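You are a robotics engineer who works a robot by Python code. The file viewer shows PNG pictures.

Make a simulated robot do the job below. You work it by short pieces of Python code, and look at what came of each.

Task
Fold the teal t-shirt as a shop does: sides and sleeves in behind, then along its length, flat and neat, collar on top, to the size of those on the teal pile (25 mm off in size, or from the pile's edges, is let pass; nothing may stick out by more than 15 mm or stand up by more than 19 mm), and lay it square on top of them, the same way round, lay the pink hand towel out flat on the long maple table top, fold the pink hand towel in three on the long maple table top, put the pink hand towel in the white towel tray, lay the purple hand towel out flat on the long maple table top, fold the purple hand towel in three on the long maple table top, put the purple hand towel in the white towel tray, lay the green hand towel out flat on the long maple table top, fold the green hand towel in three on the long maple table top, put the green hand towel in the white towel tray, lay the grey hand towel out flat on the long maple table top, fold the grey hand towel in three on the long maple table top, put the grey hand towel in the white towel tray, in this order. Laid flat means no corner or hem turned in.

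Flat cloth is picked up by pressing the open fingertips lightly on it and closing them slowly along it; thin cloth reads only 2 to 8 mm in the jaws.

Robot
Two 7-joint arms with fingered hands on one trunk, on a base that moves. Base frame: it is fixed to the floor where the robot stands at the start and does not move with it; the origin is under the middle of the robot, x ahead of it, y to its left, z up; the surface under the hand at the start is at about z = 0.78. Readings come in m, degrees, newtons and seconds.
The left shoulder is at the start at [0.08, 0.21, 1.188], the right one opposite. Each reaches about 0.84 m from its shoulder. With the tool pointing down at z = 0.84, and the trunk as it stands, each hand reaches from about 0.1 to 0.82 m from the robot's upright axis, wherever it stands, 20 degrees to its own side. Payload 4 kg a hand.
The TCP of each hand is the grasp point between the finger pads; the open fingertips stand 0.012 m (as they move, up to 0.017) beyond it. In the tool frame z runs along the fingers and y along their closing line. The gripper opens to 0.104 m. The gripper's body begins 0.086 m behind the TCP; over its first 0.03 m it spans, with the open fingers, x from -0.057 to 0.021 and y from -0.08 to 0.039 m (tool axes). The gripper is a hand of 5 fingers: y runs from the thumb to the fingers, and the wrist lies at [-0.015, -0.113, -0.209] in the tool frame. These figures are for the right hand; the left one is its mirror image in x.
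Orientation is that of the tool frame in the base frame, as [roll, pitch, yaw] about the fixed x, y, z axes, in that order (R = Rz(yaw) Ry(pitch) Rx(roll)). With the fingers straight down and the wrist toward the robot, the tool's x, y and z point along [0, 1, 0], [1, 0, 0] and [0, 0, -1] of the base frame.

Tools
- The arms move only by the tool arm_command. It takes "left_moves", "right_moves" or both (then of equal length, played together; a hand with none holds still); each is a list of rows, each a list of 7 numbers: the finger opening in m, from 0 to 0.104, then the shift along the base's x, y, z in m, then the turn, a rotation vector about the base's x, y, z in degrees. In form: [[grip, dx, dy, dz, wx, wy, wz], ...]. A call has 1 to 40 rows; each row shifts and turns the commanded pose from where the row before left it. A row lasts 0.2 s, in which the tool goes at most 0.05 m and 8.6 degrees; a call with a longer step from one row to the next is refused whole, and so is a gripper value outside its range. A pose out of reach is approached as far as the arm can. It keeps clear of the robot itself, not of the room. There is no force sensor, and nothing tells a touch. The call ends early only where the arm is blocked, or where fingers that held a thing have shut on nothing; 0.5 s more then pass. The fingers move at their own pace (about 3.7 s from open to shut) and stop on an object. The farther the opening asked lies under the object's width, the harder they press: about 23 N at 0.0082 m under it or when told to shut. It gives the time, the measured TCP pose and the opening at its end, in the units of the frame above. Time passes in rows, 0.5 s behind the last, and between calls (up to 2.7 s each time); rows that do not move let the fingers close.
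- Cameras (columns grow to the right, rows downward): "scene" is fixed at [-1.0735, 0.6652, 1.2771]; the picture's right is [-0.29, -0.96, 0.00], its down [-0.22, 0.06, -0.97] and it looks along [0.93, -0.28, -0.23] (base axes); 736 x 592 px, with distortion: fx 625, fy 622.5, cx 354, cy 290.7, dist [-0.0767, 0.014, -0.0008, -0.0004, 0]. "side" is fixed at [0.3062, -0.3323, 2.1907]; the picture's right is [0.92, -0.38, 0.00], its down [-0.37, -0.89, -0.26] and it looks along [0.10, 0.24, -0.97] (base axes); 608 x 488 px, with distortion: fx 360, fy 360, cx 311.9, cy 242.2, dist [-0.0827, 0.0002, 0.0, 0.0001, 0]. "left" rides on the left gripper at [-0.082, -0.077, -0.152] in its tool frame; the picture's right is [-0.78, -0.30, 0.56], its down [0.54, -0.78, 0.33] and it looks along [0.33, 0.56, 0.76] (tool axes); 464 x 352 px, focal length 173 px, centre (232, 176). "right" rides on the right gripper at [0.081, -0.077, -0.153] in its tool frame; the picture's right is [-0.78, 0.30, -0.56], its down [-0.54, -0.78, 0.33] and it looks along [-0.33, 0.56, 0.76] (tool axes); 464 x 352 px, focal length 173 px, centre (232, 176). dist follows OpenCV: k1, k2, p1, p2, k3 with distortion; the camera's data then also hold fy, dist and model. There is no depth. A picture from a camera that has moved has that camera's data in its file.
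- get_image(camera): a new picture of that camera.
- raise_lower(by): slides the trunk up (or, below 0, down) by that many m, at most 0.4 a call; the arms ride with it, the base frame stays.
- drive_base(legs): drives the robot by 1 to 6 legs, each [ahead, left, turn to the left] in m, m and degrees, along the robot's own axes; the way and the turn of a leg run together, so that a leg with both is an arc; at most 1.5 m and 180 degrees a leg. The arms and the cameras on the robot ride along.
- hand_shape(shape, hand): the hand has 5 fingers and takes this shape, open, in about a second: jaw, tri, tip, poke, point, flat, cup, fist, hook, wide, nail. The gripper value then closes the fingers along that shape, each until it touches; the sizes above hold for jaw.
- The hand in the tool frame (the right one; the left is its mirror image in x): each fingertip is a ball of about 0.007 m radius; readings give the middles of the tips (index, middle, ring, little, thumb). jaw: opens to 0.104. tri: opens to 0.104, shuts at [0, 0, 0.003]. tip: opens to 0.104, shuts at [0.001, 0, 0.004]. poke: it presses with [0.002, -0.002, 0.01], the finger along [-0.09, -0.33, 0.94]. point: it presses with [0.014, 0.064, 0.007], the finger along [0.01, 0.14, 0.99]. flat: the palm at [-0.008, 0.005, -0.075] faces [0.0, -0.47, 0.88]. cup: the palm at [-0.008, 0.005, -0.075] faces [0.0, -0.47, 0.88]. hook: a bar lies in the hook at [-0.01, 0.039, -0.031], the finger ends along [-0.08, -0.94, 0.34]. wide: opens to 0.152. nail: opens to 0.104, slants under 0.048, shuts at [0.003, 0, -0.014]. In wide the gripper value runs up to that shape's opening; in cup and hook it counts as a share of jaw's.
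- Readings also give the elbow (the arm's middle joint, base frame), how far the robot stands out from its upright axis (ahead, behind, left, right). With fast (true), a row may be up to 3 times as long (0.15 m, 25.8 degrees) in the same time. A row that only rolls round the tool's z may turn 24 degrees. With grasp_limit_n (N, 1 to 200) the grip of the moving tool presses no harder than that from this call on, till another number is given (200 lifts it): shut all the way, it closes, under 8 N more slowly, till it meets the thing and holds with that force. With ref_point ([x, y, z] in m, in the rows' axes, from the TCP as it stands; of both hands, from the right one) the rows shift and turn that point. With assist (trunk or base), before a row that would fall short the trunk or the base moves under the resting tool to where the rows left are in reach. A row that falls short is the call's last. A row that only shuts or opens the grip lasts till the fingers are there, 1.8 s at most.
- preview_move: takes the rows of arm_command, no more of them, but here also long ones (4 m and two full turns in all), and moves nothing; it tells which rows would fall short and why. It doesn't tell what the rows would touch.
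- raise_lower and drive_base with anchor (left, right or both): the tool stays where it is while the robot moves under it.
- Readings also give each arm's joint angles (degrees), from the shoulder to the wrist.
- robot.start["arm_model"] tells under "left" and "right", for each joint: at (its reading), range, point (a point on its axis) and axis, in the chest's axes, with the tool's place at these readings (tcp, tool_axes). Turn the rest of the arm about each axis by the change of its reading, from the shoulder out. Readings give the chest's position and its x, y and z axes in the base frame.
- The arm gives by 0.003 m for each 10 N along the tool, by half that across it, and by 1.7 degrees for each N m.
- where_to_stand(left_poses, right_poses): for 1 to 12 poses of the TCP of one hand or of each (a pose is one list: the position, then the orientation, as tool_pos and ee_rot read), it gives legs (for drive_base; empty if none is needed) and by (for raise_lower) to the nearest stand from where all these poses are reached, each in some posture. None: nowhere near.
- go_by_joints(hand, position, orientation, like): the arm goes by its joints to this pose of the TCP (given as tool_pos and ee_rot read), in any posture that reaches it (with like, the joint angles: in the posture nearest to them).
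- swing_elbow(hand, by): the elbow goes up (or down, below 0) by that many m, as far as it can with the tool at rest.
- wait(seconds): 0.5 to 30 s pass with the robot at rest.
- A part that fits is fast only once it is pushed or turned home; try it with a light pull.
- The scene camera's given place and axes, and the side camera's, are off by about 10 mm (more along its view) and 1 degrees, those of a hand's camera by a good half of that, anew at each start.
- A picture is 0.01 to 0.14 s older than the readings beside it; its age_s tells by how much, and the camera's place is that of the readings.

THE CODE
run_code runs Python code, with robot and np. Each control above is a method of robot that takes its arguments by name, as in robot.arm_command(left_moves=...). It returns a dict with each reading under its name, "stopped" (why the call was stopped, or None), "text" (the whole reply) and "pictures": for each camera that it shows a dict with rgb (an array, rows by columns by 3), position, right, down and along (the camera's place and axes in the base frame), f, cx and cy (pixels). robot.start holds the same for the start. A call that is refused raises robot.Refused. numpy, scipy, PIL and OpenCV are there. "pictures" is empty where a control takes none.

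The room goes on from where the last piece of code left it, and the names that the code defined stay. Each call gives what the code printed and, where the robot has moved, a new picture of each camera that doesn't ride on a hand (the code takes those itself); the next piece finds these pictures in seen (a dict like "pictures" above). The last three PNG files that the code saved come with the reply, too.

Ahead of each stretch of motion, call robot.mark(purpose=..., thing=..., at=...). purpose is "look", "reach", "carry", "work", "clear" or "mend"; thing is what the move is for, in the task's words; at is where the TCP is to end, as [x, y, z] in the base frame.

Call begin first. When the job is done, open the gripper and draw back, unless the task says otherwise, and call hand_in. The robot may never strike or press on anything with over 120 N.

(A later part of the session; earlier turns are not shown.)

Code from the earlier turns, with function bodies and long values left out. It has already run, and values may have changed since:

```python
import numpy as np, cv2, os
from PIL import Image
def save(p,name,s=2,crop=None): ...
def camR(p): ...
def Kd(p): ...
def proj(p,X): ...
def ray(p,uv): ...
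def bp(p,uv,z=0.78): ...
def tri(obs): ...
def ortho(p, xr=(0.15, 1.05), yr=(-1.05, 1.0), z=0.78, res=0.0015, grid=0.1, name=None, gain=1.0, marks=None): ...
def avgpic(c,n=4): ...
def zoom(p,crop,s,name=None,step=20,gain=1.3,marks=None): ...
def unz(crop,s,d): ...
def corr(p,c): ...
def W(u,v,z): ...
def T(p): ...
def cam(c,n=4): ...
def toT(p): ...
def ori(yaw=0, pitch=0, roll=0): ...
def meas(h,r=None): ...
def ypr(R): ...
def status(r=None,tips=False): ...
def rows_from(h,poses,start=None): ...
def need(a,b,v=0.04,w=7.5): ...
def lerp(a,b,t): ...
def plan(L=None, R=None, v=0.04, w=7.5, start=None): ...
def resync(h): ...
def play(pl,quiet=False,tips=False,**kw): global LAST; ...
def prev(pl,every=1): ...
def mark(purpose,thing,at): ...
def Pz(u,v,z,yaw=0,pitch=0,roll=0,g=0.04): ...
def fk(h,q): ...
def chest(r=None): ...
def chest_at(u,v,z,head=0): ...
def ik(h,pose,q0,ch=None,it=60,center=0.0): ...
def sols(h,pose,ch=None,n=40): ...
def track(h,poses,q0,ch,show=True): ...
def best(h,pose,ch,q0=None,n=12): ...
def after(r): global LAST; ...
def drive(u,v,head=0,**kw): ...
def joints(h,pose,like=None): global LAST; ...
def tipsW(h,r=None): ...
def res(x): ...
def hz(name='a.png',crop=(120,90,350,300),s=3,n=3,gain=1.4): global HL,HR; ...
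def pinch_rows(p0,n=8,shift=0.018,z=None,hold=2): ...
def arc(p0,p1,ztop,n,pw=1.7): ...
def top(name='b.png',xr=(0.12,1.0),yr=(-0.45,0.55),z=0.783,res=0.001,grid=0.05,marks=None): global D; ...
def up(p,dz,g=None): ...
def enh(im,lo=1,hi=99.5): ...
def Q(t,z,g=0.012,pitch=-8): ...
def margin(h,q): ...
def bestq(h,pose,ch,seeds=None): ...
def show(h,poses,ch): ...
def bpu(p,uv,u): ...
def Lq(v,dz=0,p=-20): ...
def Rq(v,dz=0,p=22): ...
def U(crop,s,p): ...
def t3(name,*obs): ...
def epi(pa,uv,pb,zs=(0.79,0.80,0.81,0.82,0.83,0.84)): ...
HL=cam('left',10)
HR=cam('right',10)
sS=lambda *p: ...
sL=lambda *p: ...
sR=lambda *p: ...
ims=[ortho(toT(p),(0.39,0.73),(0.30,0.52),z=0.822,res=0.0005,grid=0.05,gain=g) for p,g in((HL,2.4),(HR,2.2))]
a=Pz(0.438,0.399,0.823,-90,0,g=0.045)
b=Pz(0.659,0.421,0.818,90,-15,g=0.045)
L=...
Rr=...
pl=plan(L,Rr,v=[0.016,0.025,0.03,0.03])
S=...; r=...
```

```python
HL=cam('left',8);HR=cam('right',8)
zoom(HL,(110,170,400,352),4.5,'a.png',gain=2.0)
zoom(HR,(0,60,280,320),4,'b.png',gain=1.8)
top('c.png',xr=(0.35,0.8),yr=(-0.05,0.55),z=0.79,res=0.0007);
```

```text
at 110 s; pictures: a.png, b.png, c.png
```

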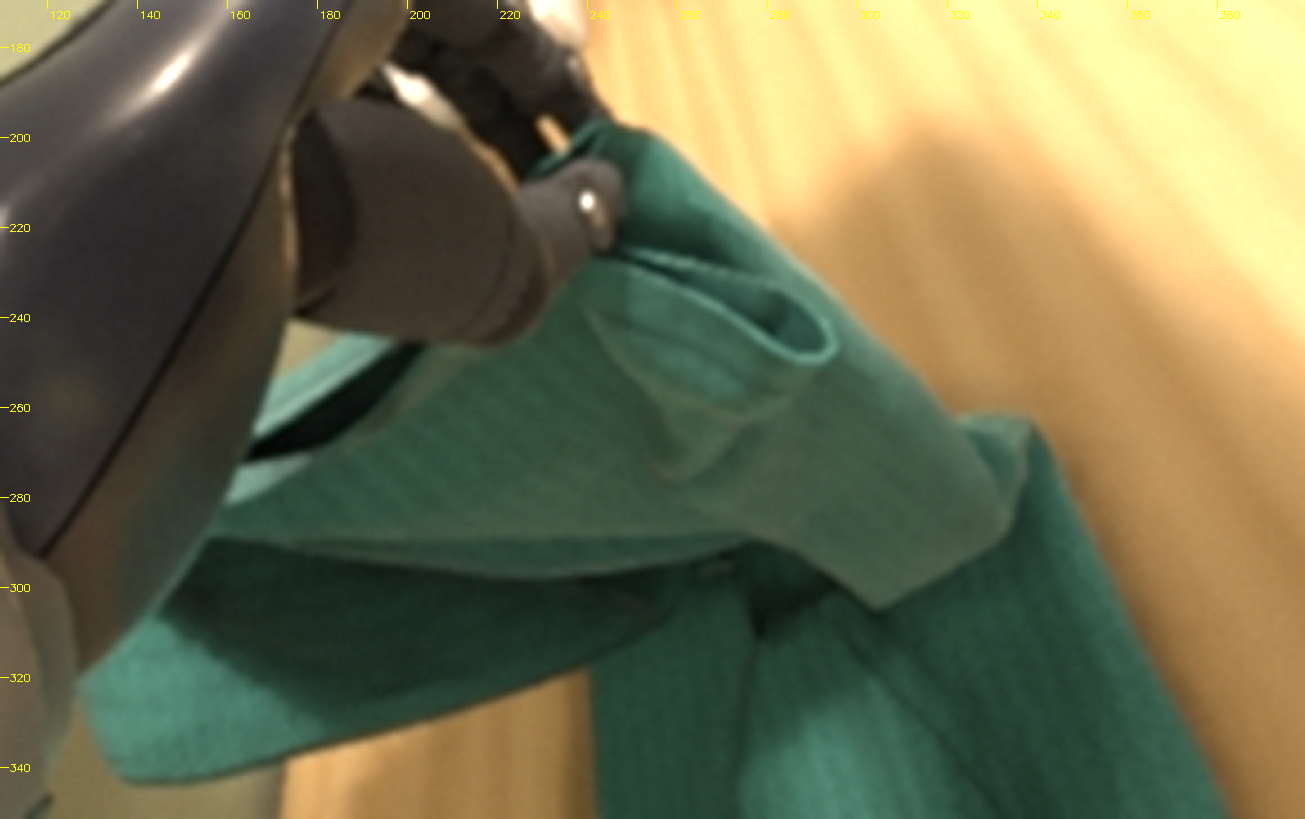

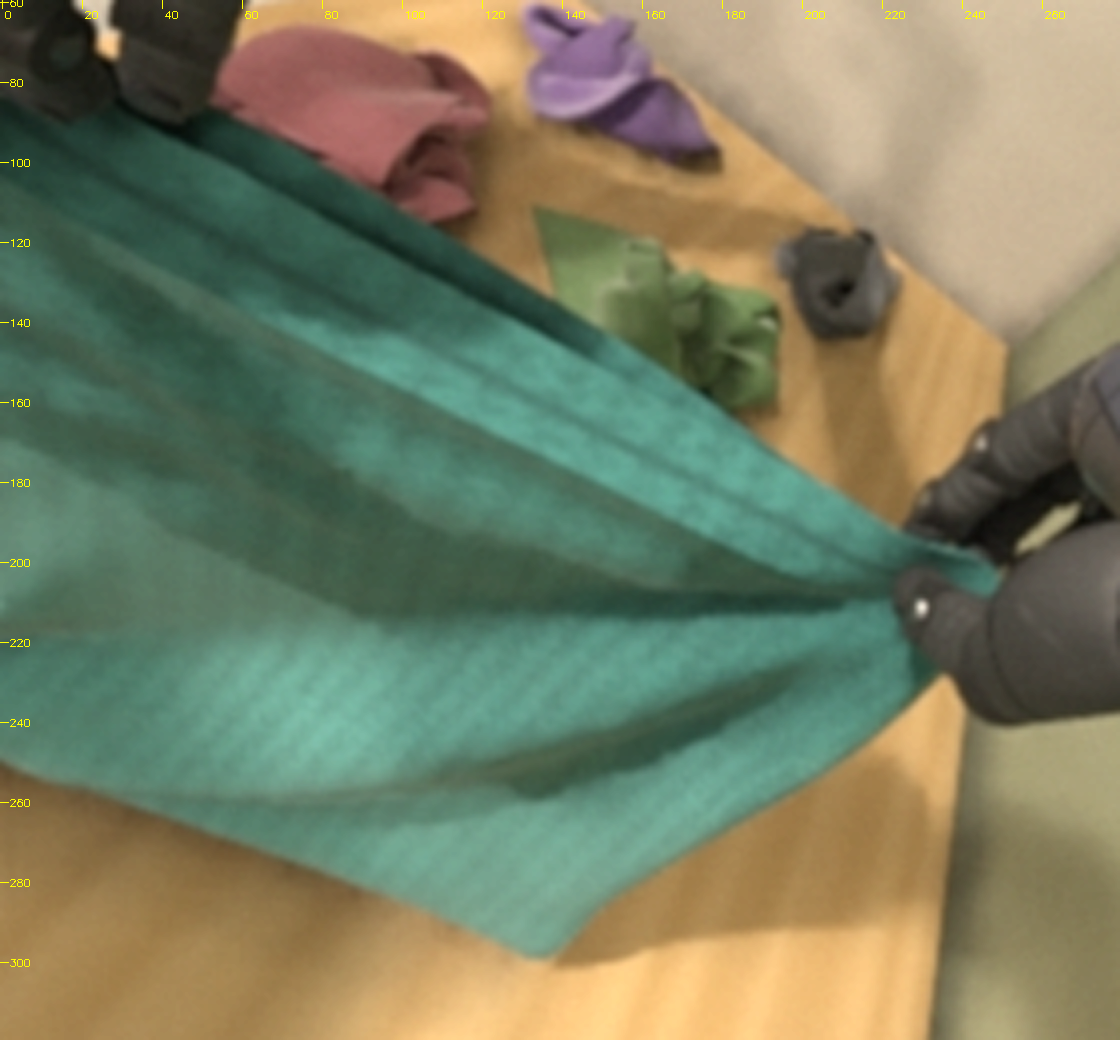

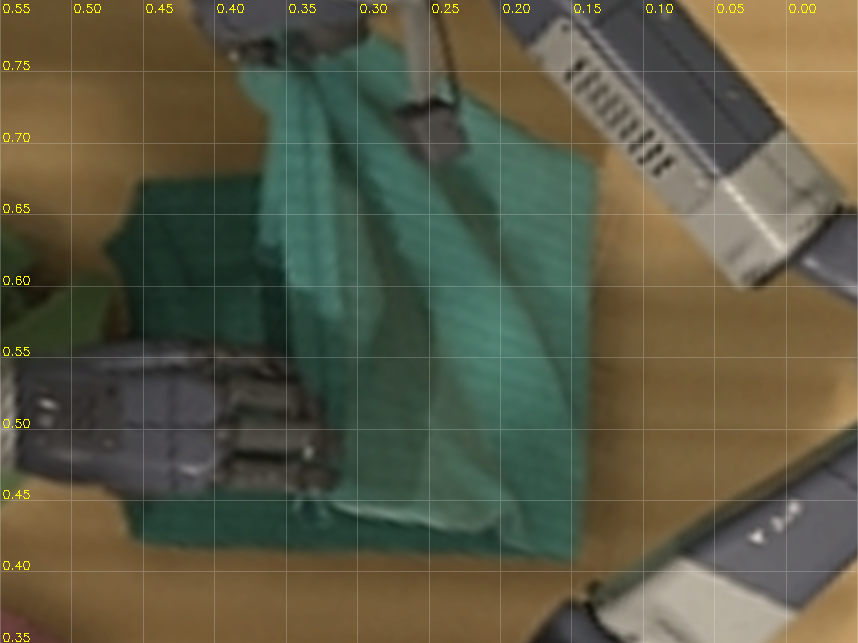

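```python
L=[Pz(0.445,0.205,1.05,-90,24,g=0),Pz(0.462,0.29,0.965,-90,28,g=0),Pz(0.466,0.365,0.895,-90,32,g=0),Pz(0.440,0.41,0.84,-90,35,g=0),Pz(0.435,0.428,0.822,-90,36,g=0)]
Rr=[Pz(0.657,0.20,1.05,90,8,g=0),Pz(0.637,0.283,0.965,90,-5,g=0),Pz(0.632,0.357,0.895,90,-15,g=0),Pz(0.657,0.402,0.84,90,-22,g=0),Pz(0.661,0.419,0.822,90,-24,g=0)]
pl=plan(L,Rr,v=[0.02,0.025,0.022,0.015,0.01])
r=prev(pl)
mark('work','teal t-shirt, fold along its length',Rr[-1][0])
if 'every row' in r['text']:
    r=play(pl)
    hz(crop=(0,0,464,352),s=1.5,gain=1.8)
    S=cam('scene',6);zoom(S,(250,280,400,355),8,'b.png',gain=2.0)
    top('c.png',xr=(0.35,0.8),yr=(0.05,0.55),z=0.795,res=0.0007);
```

```text
23 rows, every 1 : every row is in reach
left fingertips at the last pose, as now bent (base frame): [[0.453, 0.389, 0.826], [0.47, 0.391, 0.825], [0.488, 0.396, 0.823], [0.503, 0.4, 0.836], [0.459, 0.404, 0.819]]
right fingertips at the last pose, as now bent (base frame): [[0.68, 0.386, 0.813], [0.697, 0.382, 0.816], [0.713, 0.379, 0.82], [0.729, 0.385, 0.83], [0.685, 0.376, 0.823]]
left pos [0.4334 0.4295 0.8218] err mm [-1.6  1.5 -0.2] ypr [-89.9  36.2  -0.1] w 0.0049 q [70, 49, -102, 79, 125, -82, -104] elb [0.16 0.68 0.99]
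right pos [0.6603 0.419  0.8223] err mm [-0.7  0.   0.3] ypr [ 90.2 -23.8   0.1] w 0.0056 q [-6, 79, -99, 38, 98, -64, -32] elb [0.55 0.13 1.13]
t 115.8 base [0.1472, 0.2137, 11.6] chest z 1.1866 stopped None
at 116 s; pictures: scene, side, a.png, b.png, c.png
```

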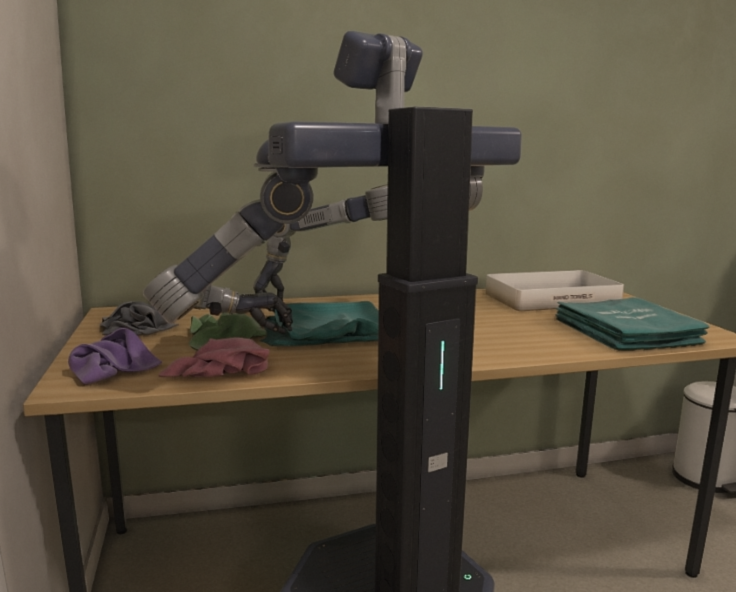

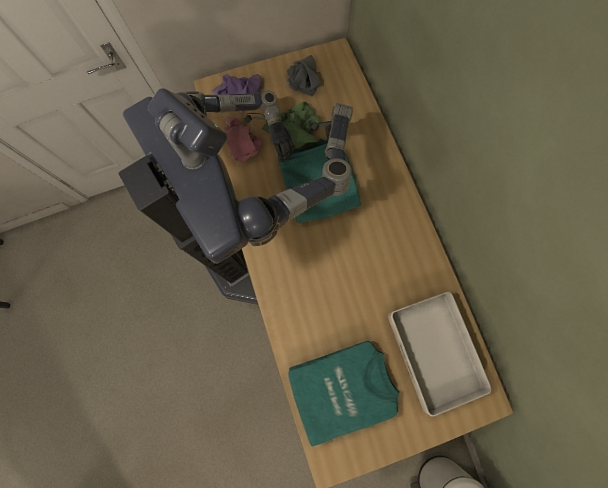

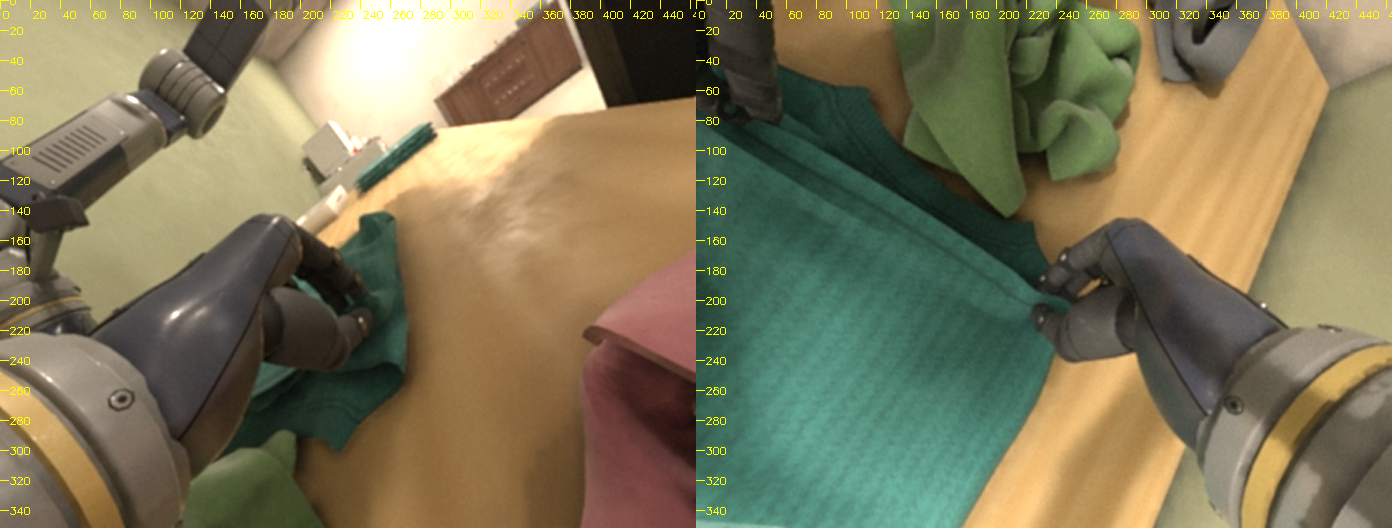

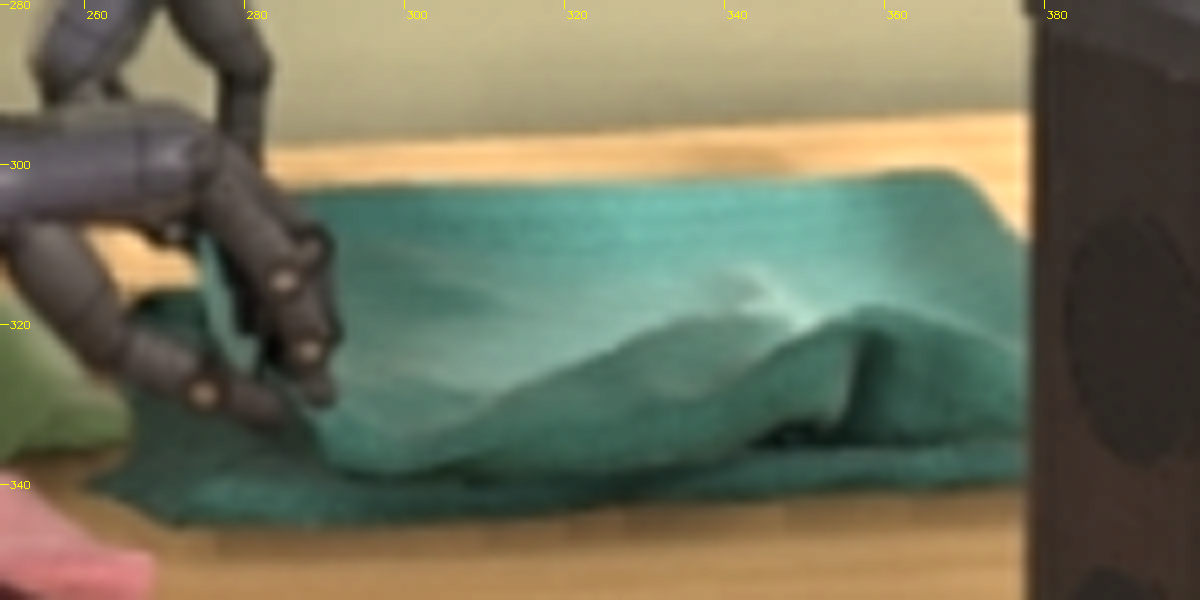

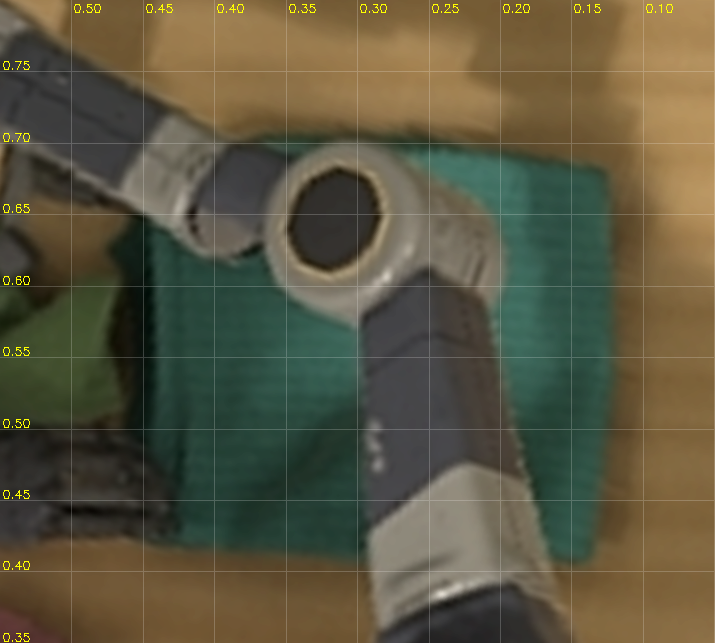

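```python
HL=cam('left',8);HR=cam('right',8)
zoom(HL,(150,120,310,310),6,'a.png',gain=2.2)
zoom(HR,(0,40,280,352),3.5,'b.png',gain=1.8)
print(bpu(S,[[357,318],[357,335],[338,319],[300,338]],0.425).round(3))
```

```text
[[0.425 0.24  0.839]
 [0.425 0.24  0.793]
 [0.425 0.291 0.84 ]
 [0.425 0.39  0.795]]
at 116 s; pictures: a.png, b.png
```

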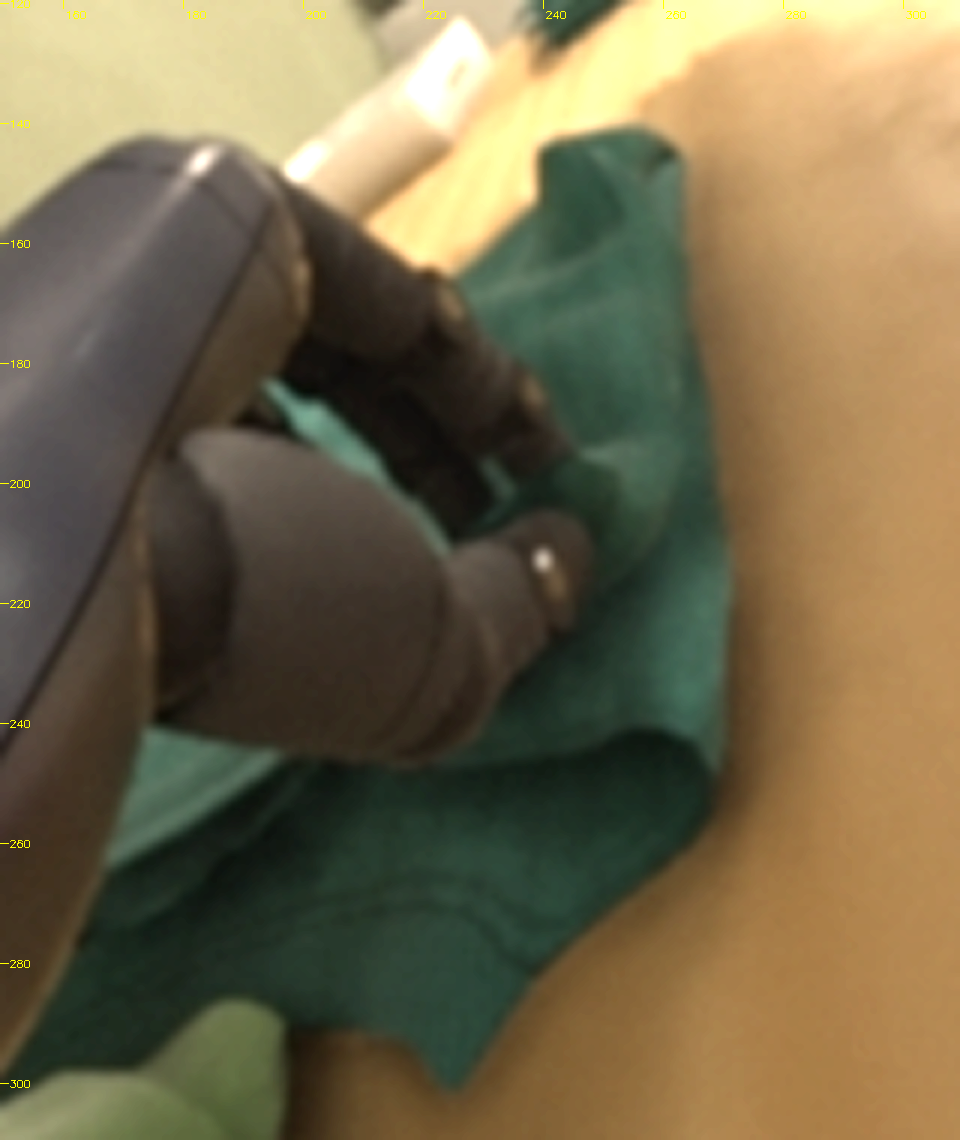

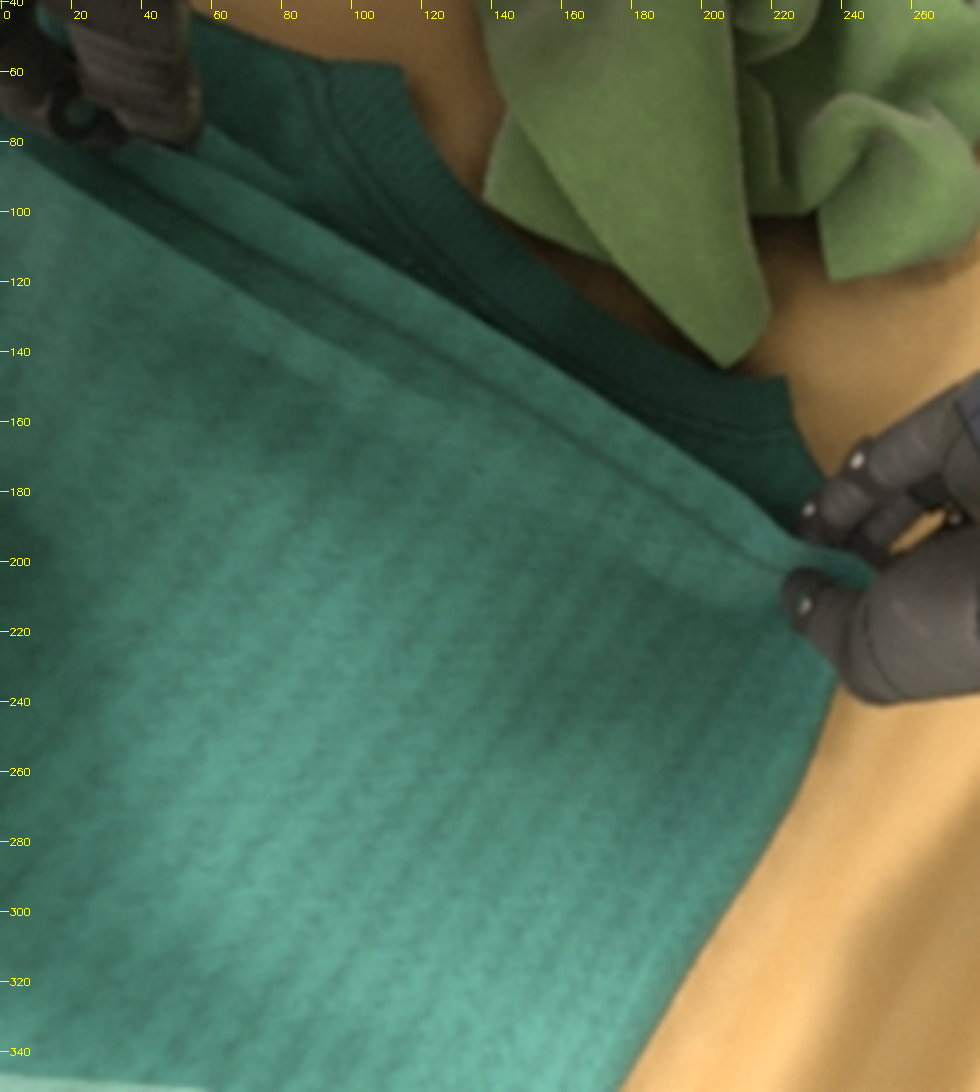

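```python
mark('mend','teal t-shirt, open the hem half out flat',[0.662,-0.25,0.812])
L=[Pz(0.437,0.415,0.87,-90,30,g=0),Pz(0.437,0.38,0.96,-90,24,g=0),Pz(0.437,0.30,1.06,-90,20,g=0),Pz(0.437,0.20,1.115,-90,15,g=0)]
Rr=[Pz(0.661,0.41,0.865,90,-15,g=0),Pz(0.663,0.375,0.955,90,-5,g=0),Pz(0.664,0.30,1.05,90,5,g=0),Pz(0.664,0.20,1.10,90,15,g=0)]
r=play(plan(L,Rr,v=[0.025,0.035,0.035,0.035]),quiet=True)
drive(0.135,0.09,15)
L=[Pz(0.437,-0.06,1.055,-90,12,g=0),Pz(0.437,-0.16,0.945,-90,6,g=0),Pz(0.437,-0.215,0.85,-90,0,g=0),Pz(0.437,-0.255,0.812,-90,-3,g=0)]
Rr=[Pz(0.664,-0.06,1.045,90,20,g=0),Pz(0.664,-0.16,0.935,90,22,g=0),Pz(0.664,-0.21,0.85,90,15,g=0),Pz(0.664,-0.245,0.812,90,5,g=0)]
pl=plan(L,Rr,v=[0.035,0.03,0.025,0.012])
r=prev(pl)
if 'every row' in r['text']:
    r=play(pl)
    hz(crop=(0,0,464,352),s=1.5,gain=1.8)
    S=cam('scene',6);zoom(S,(260,280,460,355),6,'b.png',gain=2.0)
    top('c.png',xr=(0.35,0.78),yr=(-0.35,0.55),z=0.79,res=0.0007);
```

```text
left pos [0.4379 0.0661 1.1143] err mm [0. 0. 0.] ypr [-90.2  15.1   0. ] w 0.0042 q [24, 101, -75, 108, 125, -51, -24] elb [0.37 0.52 1.24]
right pos [0.6656 0.0641 1.0993] err mm [0. 0. 0.] ypr [89.8 15.1  0.1] w 0.0056 q [56, 86, -68, 85, 121, -75, -46] elb [ 0.48 -0.3   1.16]
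t 121.5 base [0.143, 0.0819, 11.7] chest z 1.1869 stopped None
base T [0.138 0.091 0.   ]
19 rows, every 1 : every row is in reach
left fingertips at the last pose, as now bent (base frame): [[0.413, -0.293, 0.807], [0.429, -0.291, 0.809], [0.448, -0.287, 0.811], [0.462, -0.292, 0.824], [0.419, -0.277, 0.812]]
right fingertips at the last pose, as now bent (base frame): [[0.642, -0.273, 0.809], [0.659, -0.278, 0.81], [0.674, -0.282, 0.813], [0.69, -0.282, 0.825], [0.646, -0.286, 0.813]]
left pos [ 0.4367 -0.2548  0.8127] err mm [-0.3  0.2  0.7] ypr [-90.2  -2.9   0.3] w 0.0038 q [-58, 77, -103, 30, 109, -40, -25] elb [0.39 0.13 1.12]
right pos [ 0.6636 -0.2434  0.8122] err mm [-0.4  1.6  0.2] ypr [90.2  4.8 -0.2] w 0.0053 q [77, 64, -80, 51, 104, -90, -104] elb [ 0.38 -0.34  1.05]
t 126.4 base [0.143, 0.082, 11.7] chest z 1.1872 stopped None
at 127 s; pictures: scene, side, a.png, b.png, c.png
```

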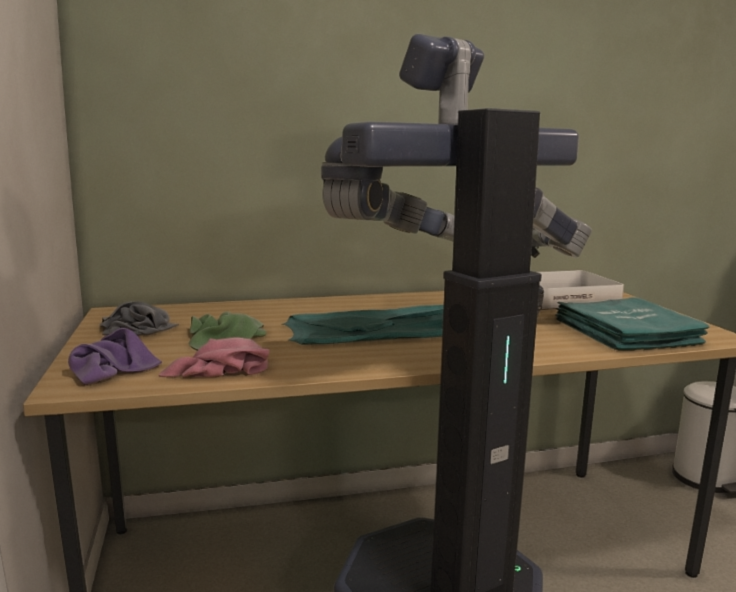

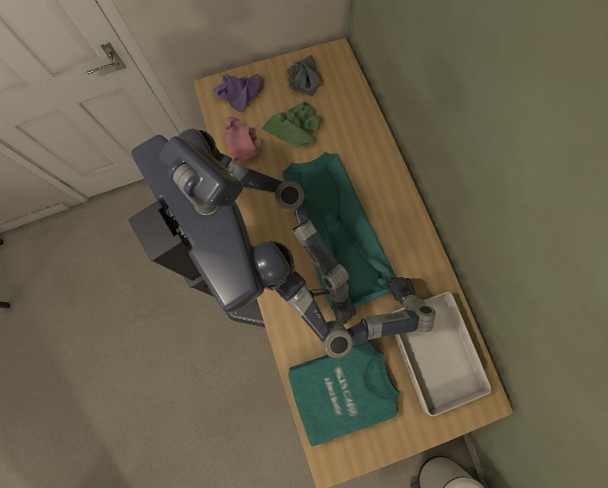

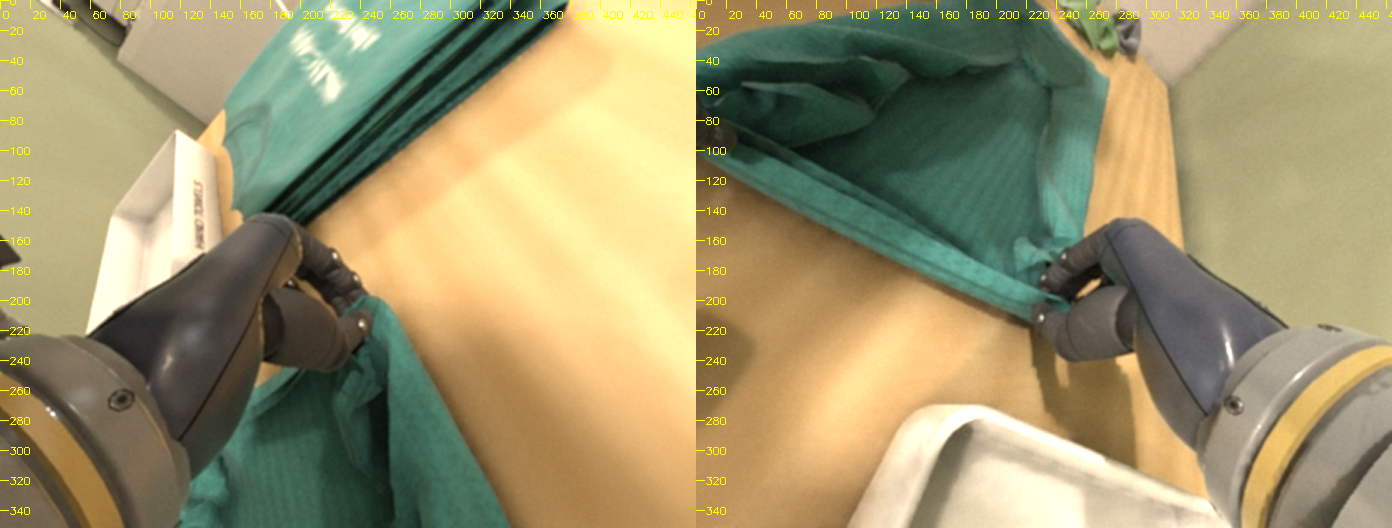

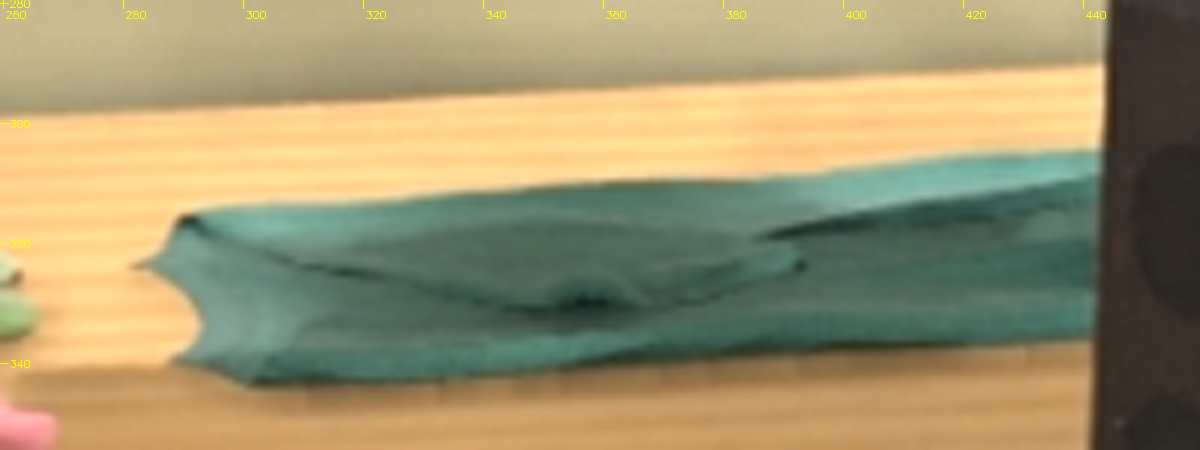

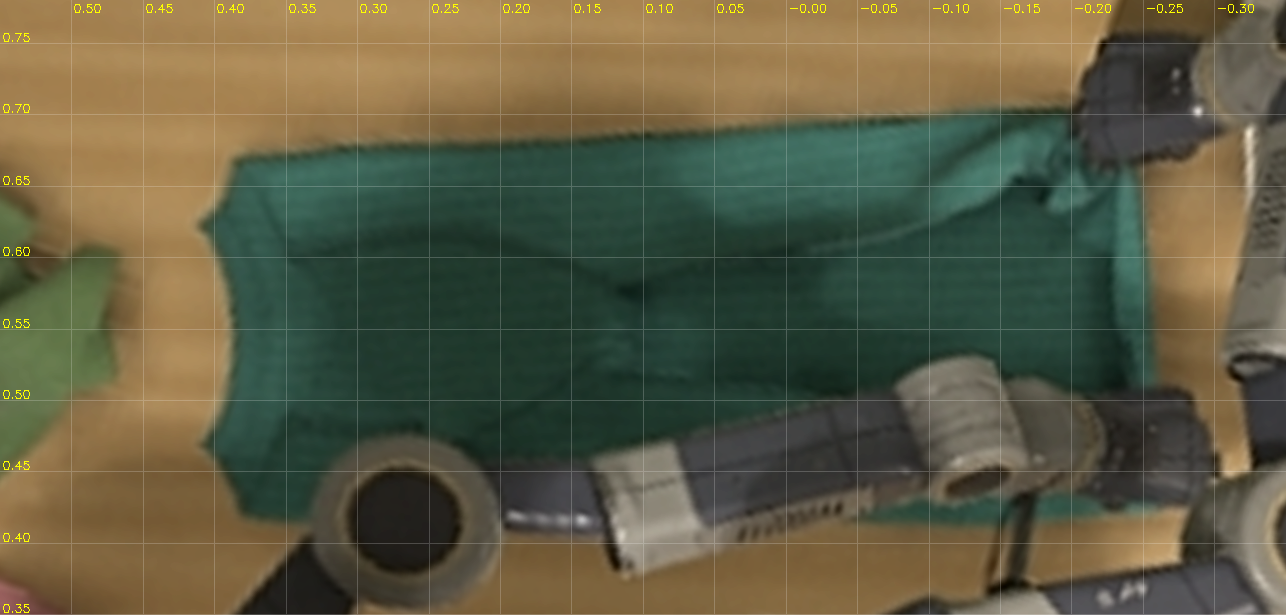

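```python
mark('clear','teal t-shirt, hem',[0.67,-0.22,0.89])
L=[Pz(0.437,-0.261,0.812,-90,-3,g=0.015),Pz(0.437,-0.267,0.816,-90,-3,g=0.03),Pz(0.437,-0.265,0.85,-90,0,g=0.03),Pz(0.42,-0.25,0.885,-90,3,g=0.03)]
Rr=[Pz(0.664,-0.247,0.813,90,2,g=0.015),Pz(0.664,-0.248,0.818,90,0,g=0.03),Pz(0.664,-0.248,0.85,90,0,g=0.03),Pz(0.675,-0.225,0.885,90,0,g=0.03)]
r=play(plan(L,Rr,v=[0.003,0.003,0.02,0.03]))
HL=cam('left',8);HR=cam('right',8)
Image.fromarray(np.hstack([zoom(HL,(160,150,330,352),4,gain=2.0),zoom(HR,(20,50,252,252),4,gain=2.0)])).save('a.png')
Image.fromarray(np.hstack([ortho(toT(p),(0.39,0.73),(-0.32,0.1),z=0.792,res=0.0006,grid=0.05,gain=g) for p,g in((HL,2.2),(HR,2.2))])).save('b.png')
```

```text
left pos [ 0.4205 -0.2496  0.8856] err mm [0.5 0.4 0.6] ypr [-90.1   2.8   0.2] w 0.0294 q [-49, 86, -107, 50, 105, -35, -11] elb [0.42 0.16 1.17]
right pos [ 0.675  -0.2228  0.8859] err mm [0.  2.2 0.9] ypr [90.2  0.1 -0.1] w 0.0283 q [77, 71, -79, 63, 105, -91, -91] elb [ 0.39 -0.35  1.09]
t 128.9 base [0.143, 0.082, 11.7] chest z 1.187 stopped None
at 129 s; pictures: scene, side, a.png, b.png
```

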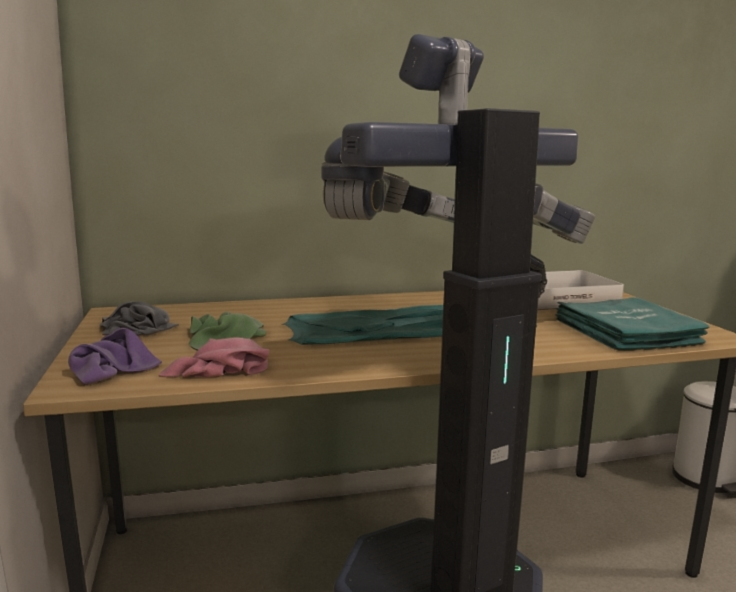

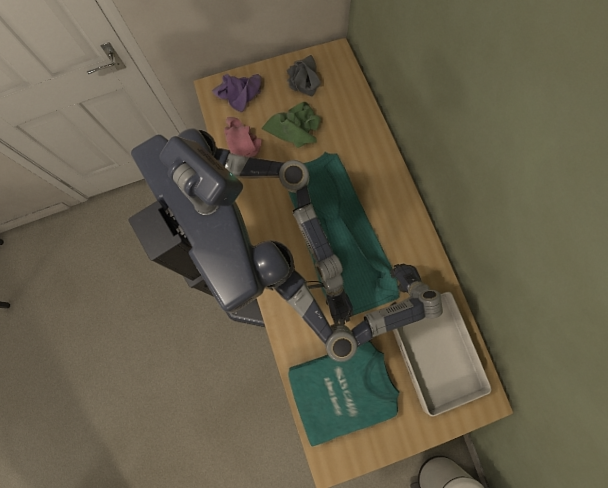

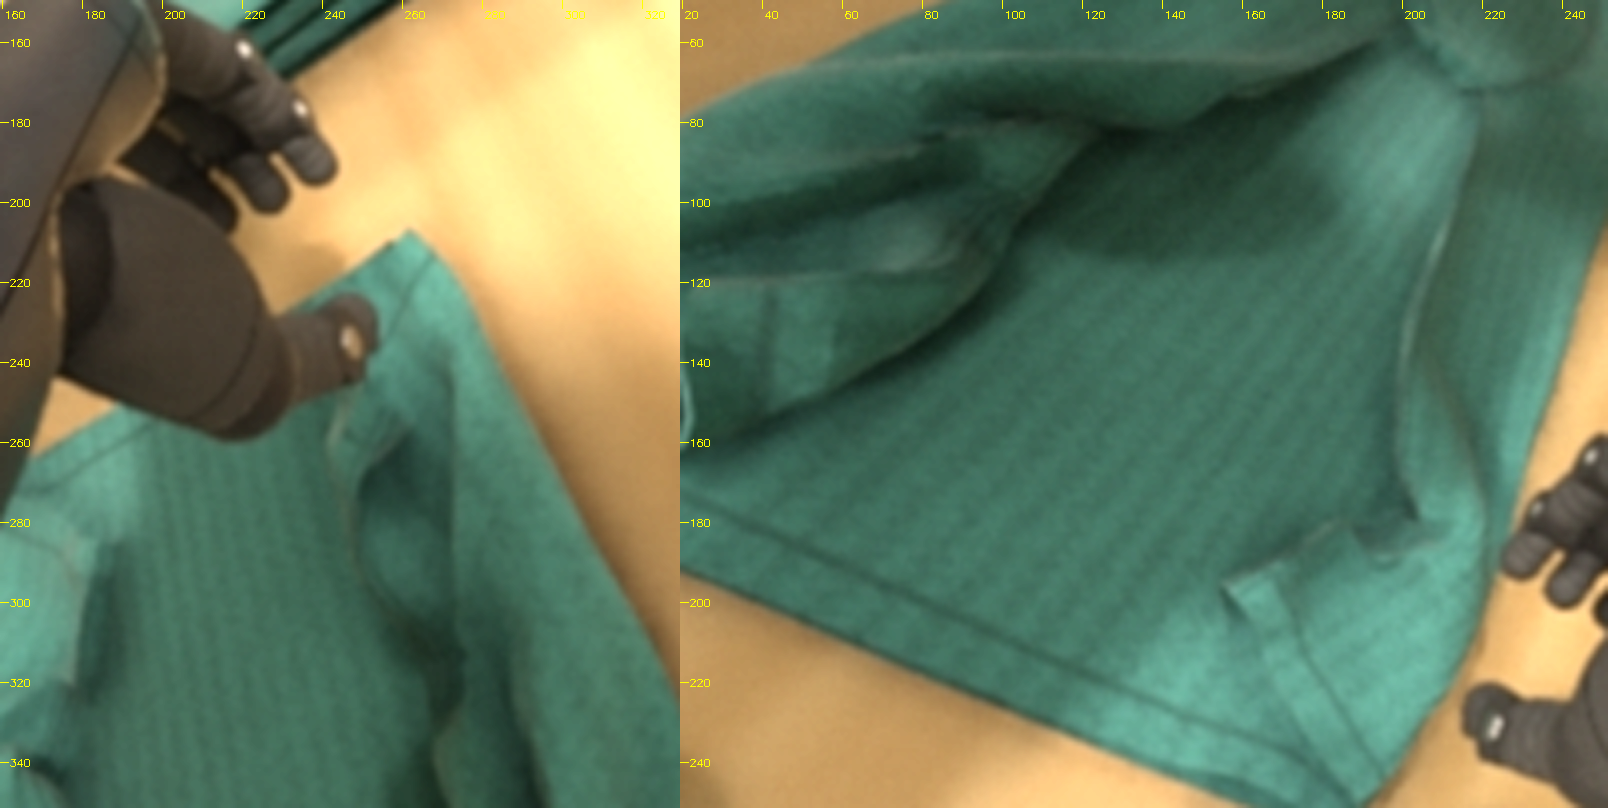

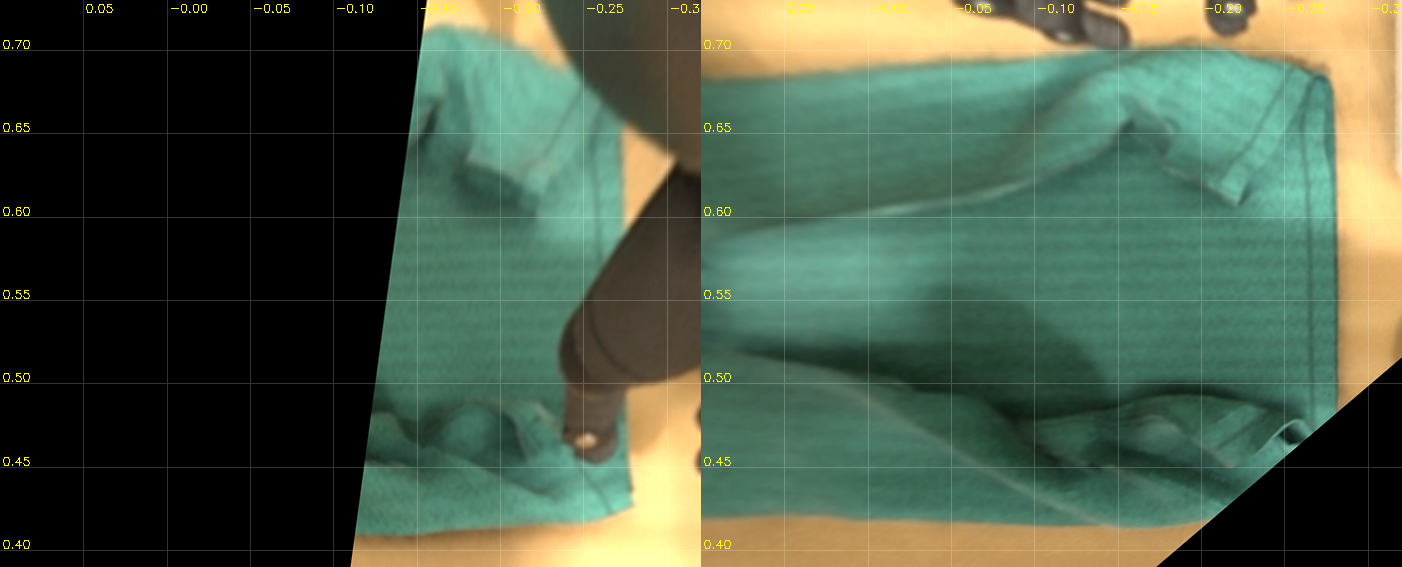

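```python
zoom(HL,(200,190,340,352),6,'a.png',gain=2.2)
zoom(HR,(0,50,200,190),7,'b.png',gain=2.6)
t3('far flap corner',(HR,U((20,50),4,(1225-680,588))),(HL,U((160,150),4,(0,520))))
print(T(bp(HR,U((20,50),4,(1225-680,588)),0.80)))
```

```text
far flap corner [ 0.606 -0.236  0.844] [[1.7, -1.0], [0.7, -1.4]]
[[ 0.60771277 -0.22447016  0.8       ]]
at 129 s; pictures: a.png, b.png
```

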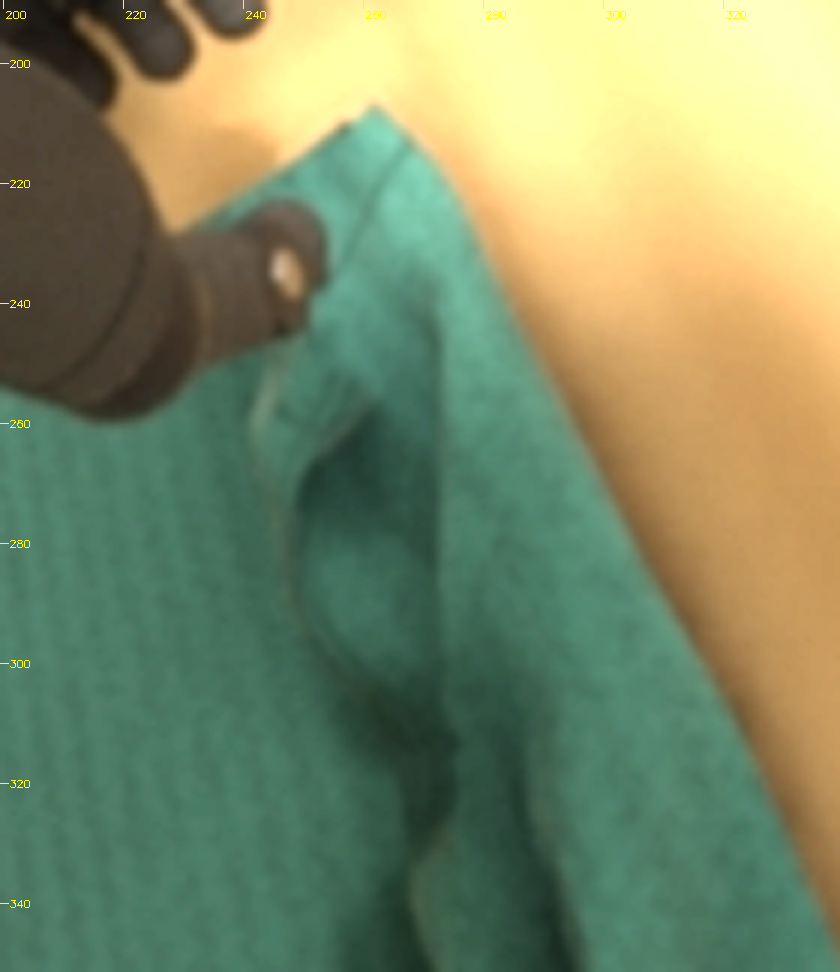

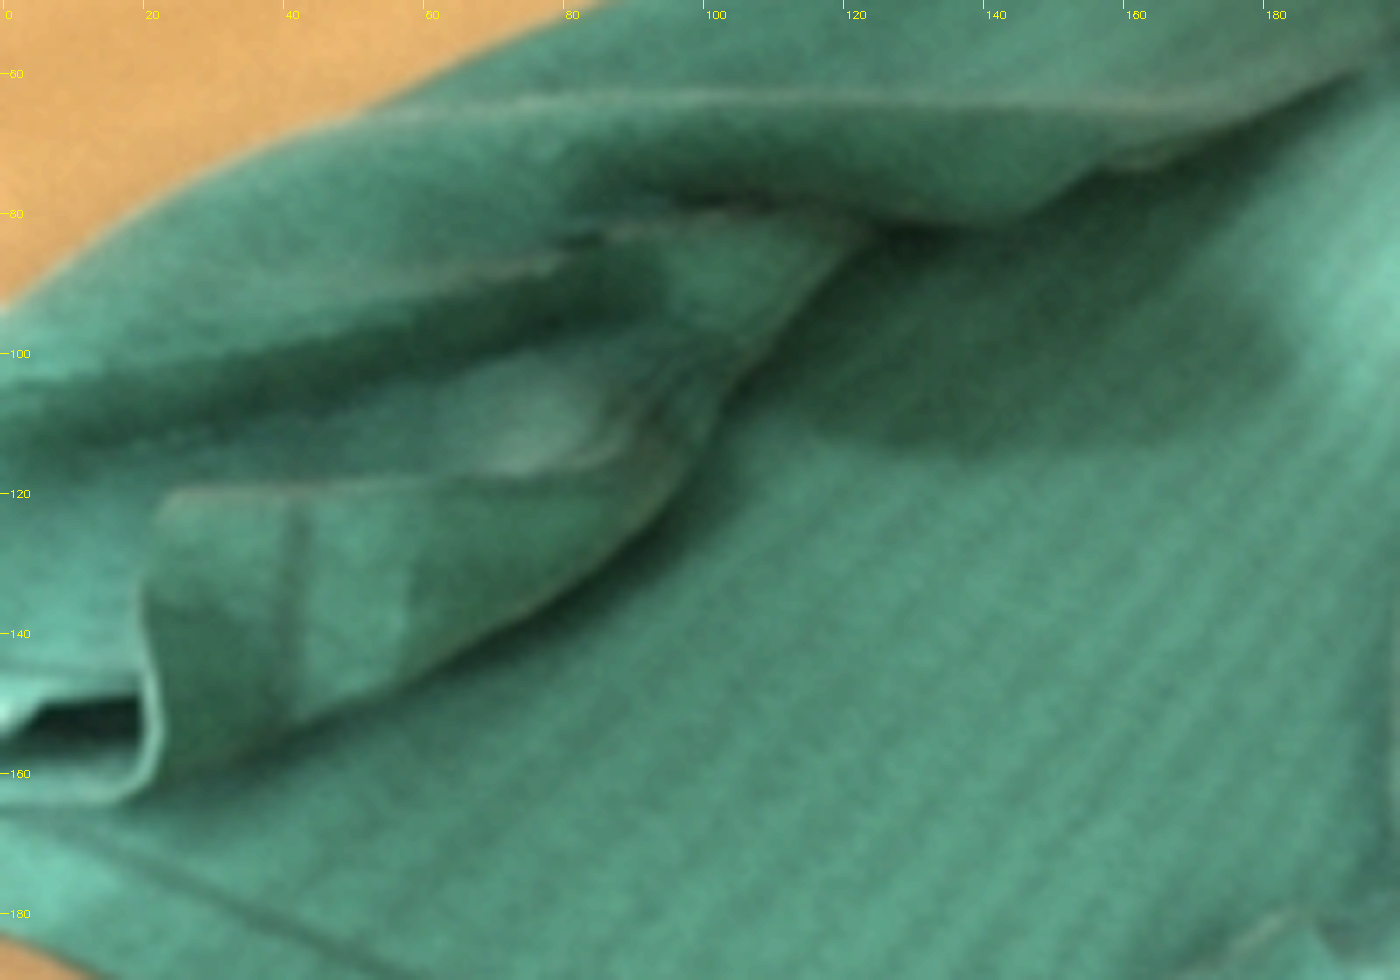

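```python
mark('mend','teal t-shirt, smooth the flaps at the hem',[0.59,-0.286,0.797])
pin=Pz(0.555,-0.04,0.790,-70,1.5,g=0.03)
def F(u,v,z,yaw=70): return Pz(u,v,z,yaw,-8,g=0.012)
L=[Pz(0.50,-0.09,0.875,-78,2,g=0.03),up(pin,0.02),pin,None,None,None,None,None,None,None,None]
Rr=[F(0.645,-0.22,0.86,80),F(0.627,-0.222,0.82),F(0.626,-0.224,0.7975),F(0.592,-0.283,0.7975),F(0.585,-0.28,0.83),
    F(0.48,-0.215,0.85,35),F(0.437,-0.195,0.83,25),F(0.438,-0.197,0.7992,25),F(0.505,-0.278,0.7992,25),F(0.508,-0.28,0.83,25),F(0.52,-0.27,0.885,35)]
pl=plan(L,Rr,v=[0.04,0.025,0.008,0.01,0.02,0.04,0.03,0.012,0.012,0.02,0.03])
r=prev(pl)
if 'every row' in r['text']:
    r=play(pl)
    HL=cam('left',8);HR=cam('right',8)
    Image.fromarray(np.hstack([zoom(HL,(150,40,400,260),3,gain=2.0),zoom(HR,(60,60,310,280),3,gain=2.0)])).save('a.png')
    Image.fromarray(np.hstack([ortho(toT(p),(0.39,0.73),(-0.32,0.1),z=0.79,res=0.0006,grid=0.05,gain=g) for p,g in((HL,2.2),(HR,2.2))])).save('b.png')
```

```text
44 rows, every 2 : right hand would fall short: row 13, 14 (row 13: joint 1, 6 at its end (1 is at the shoulder); short by 0.007 m and 2.0 degrees; another posture of the arm reaches the last pose; with assist the robot looks for a place from which the rows are in reach)
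left fingertips at the last pose, as now bent (base frame): [[0.552, -0.097, 0.787], [0.568, -0.092, 0.787], [0.585, -0.088, 0.791], [0.598, -0.085, 0.803], [0.545, -0.052, 0.787]]
right fingertips at the last pose, as now bent (base frame): [[0.517, -0.285, 0.878], [0.526, -0.299, 0.878], [0.535, -0.313, 0.882], [0.546, -0.324, 0.894], [0.482, -0.313, 0.886]]
at 129 s; pictures: scene, side
```

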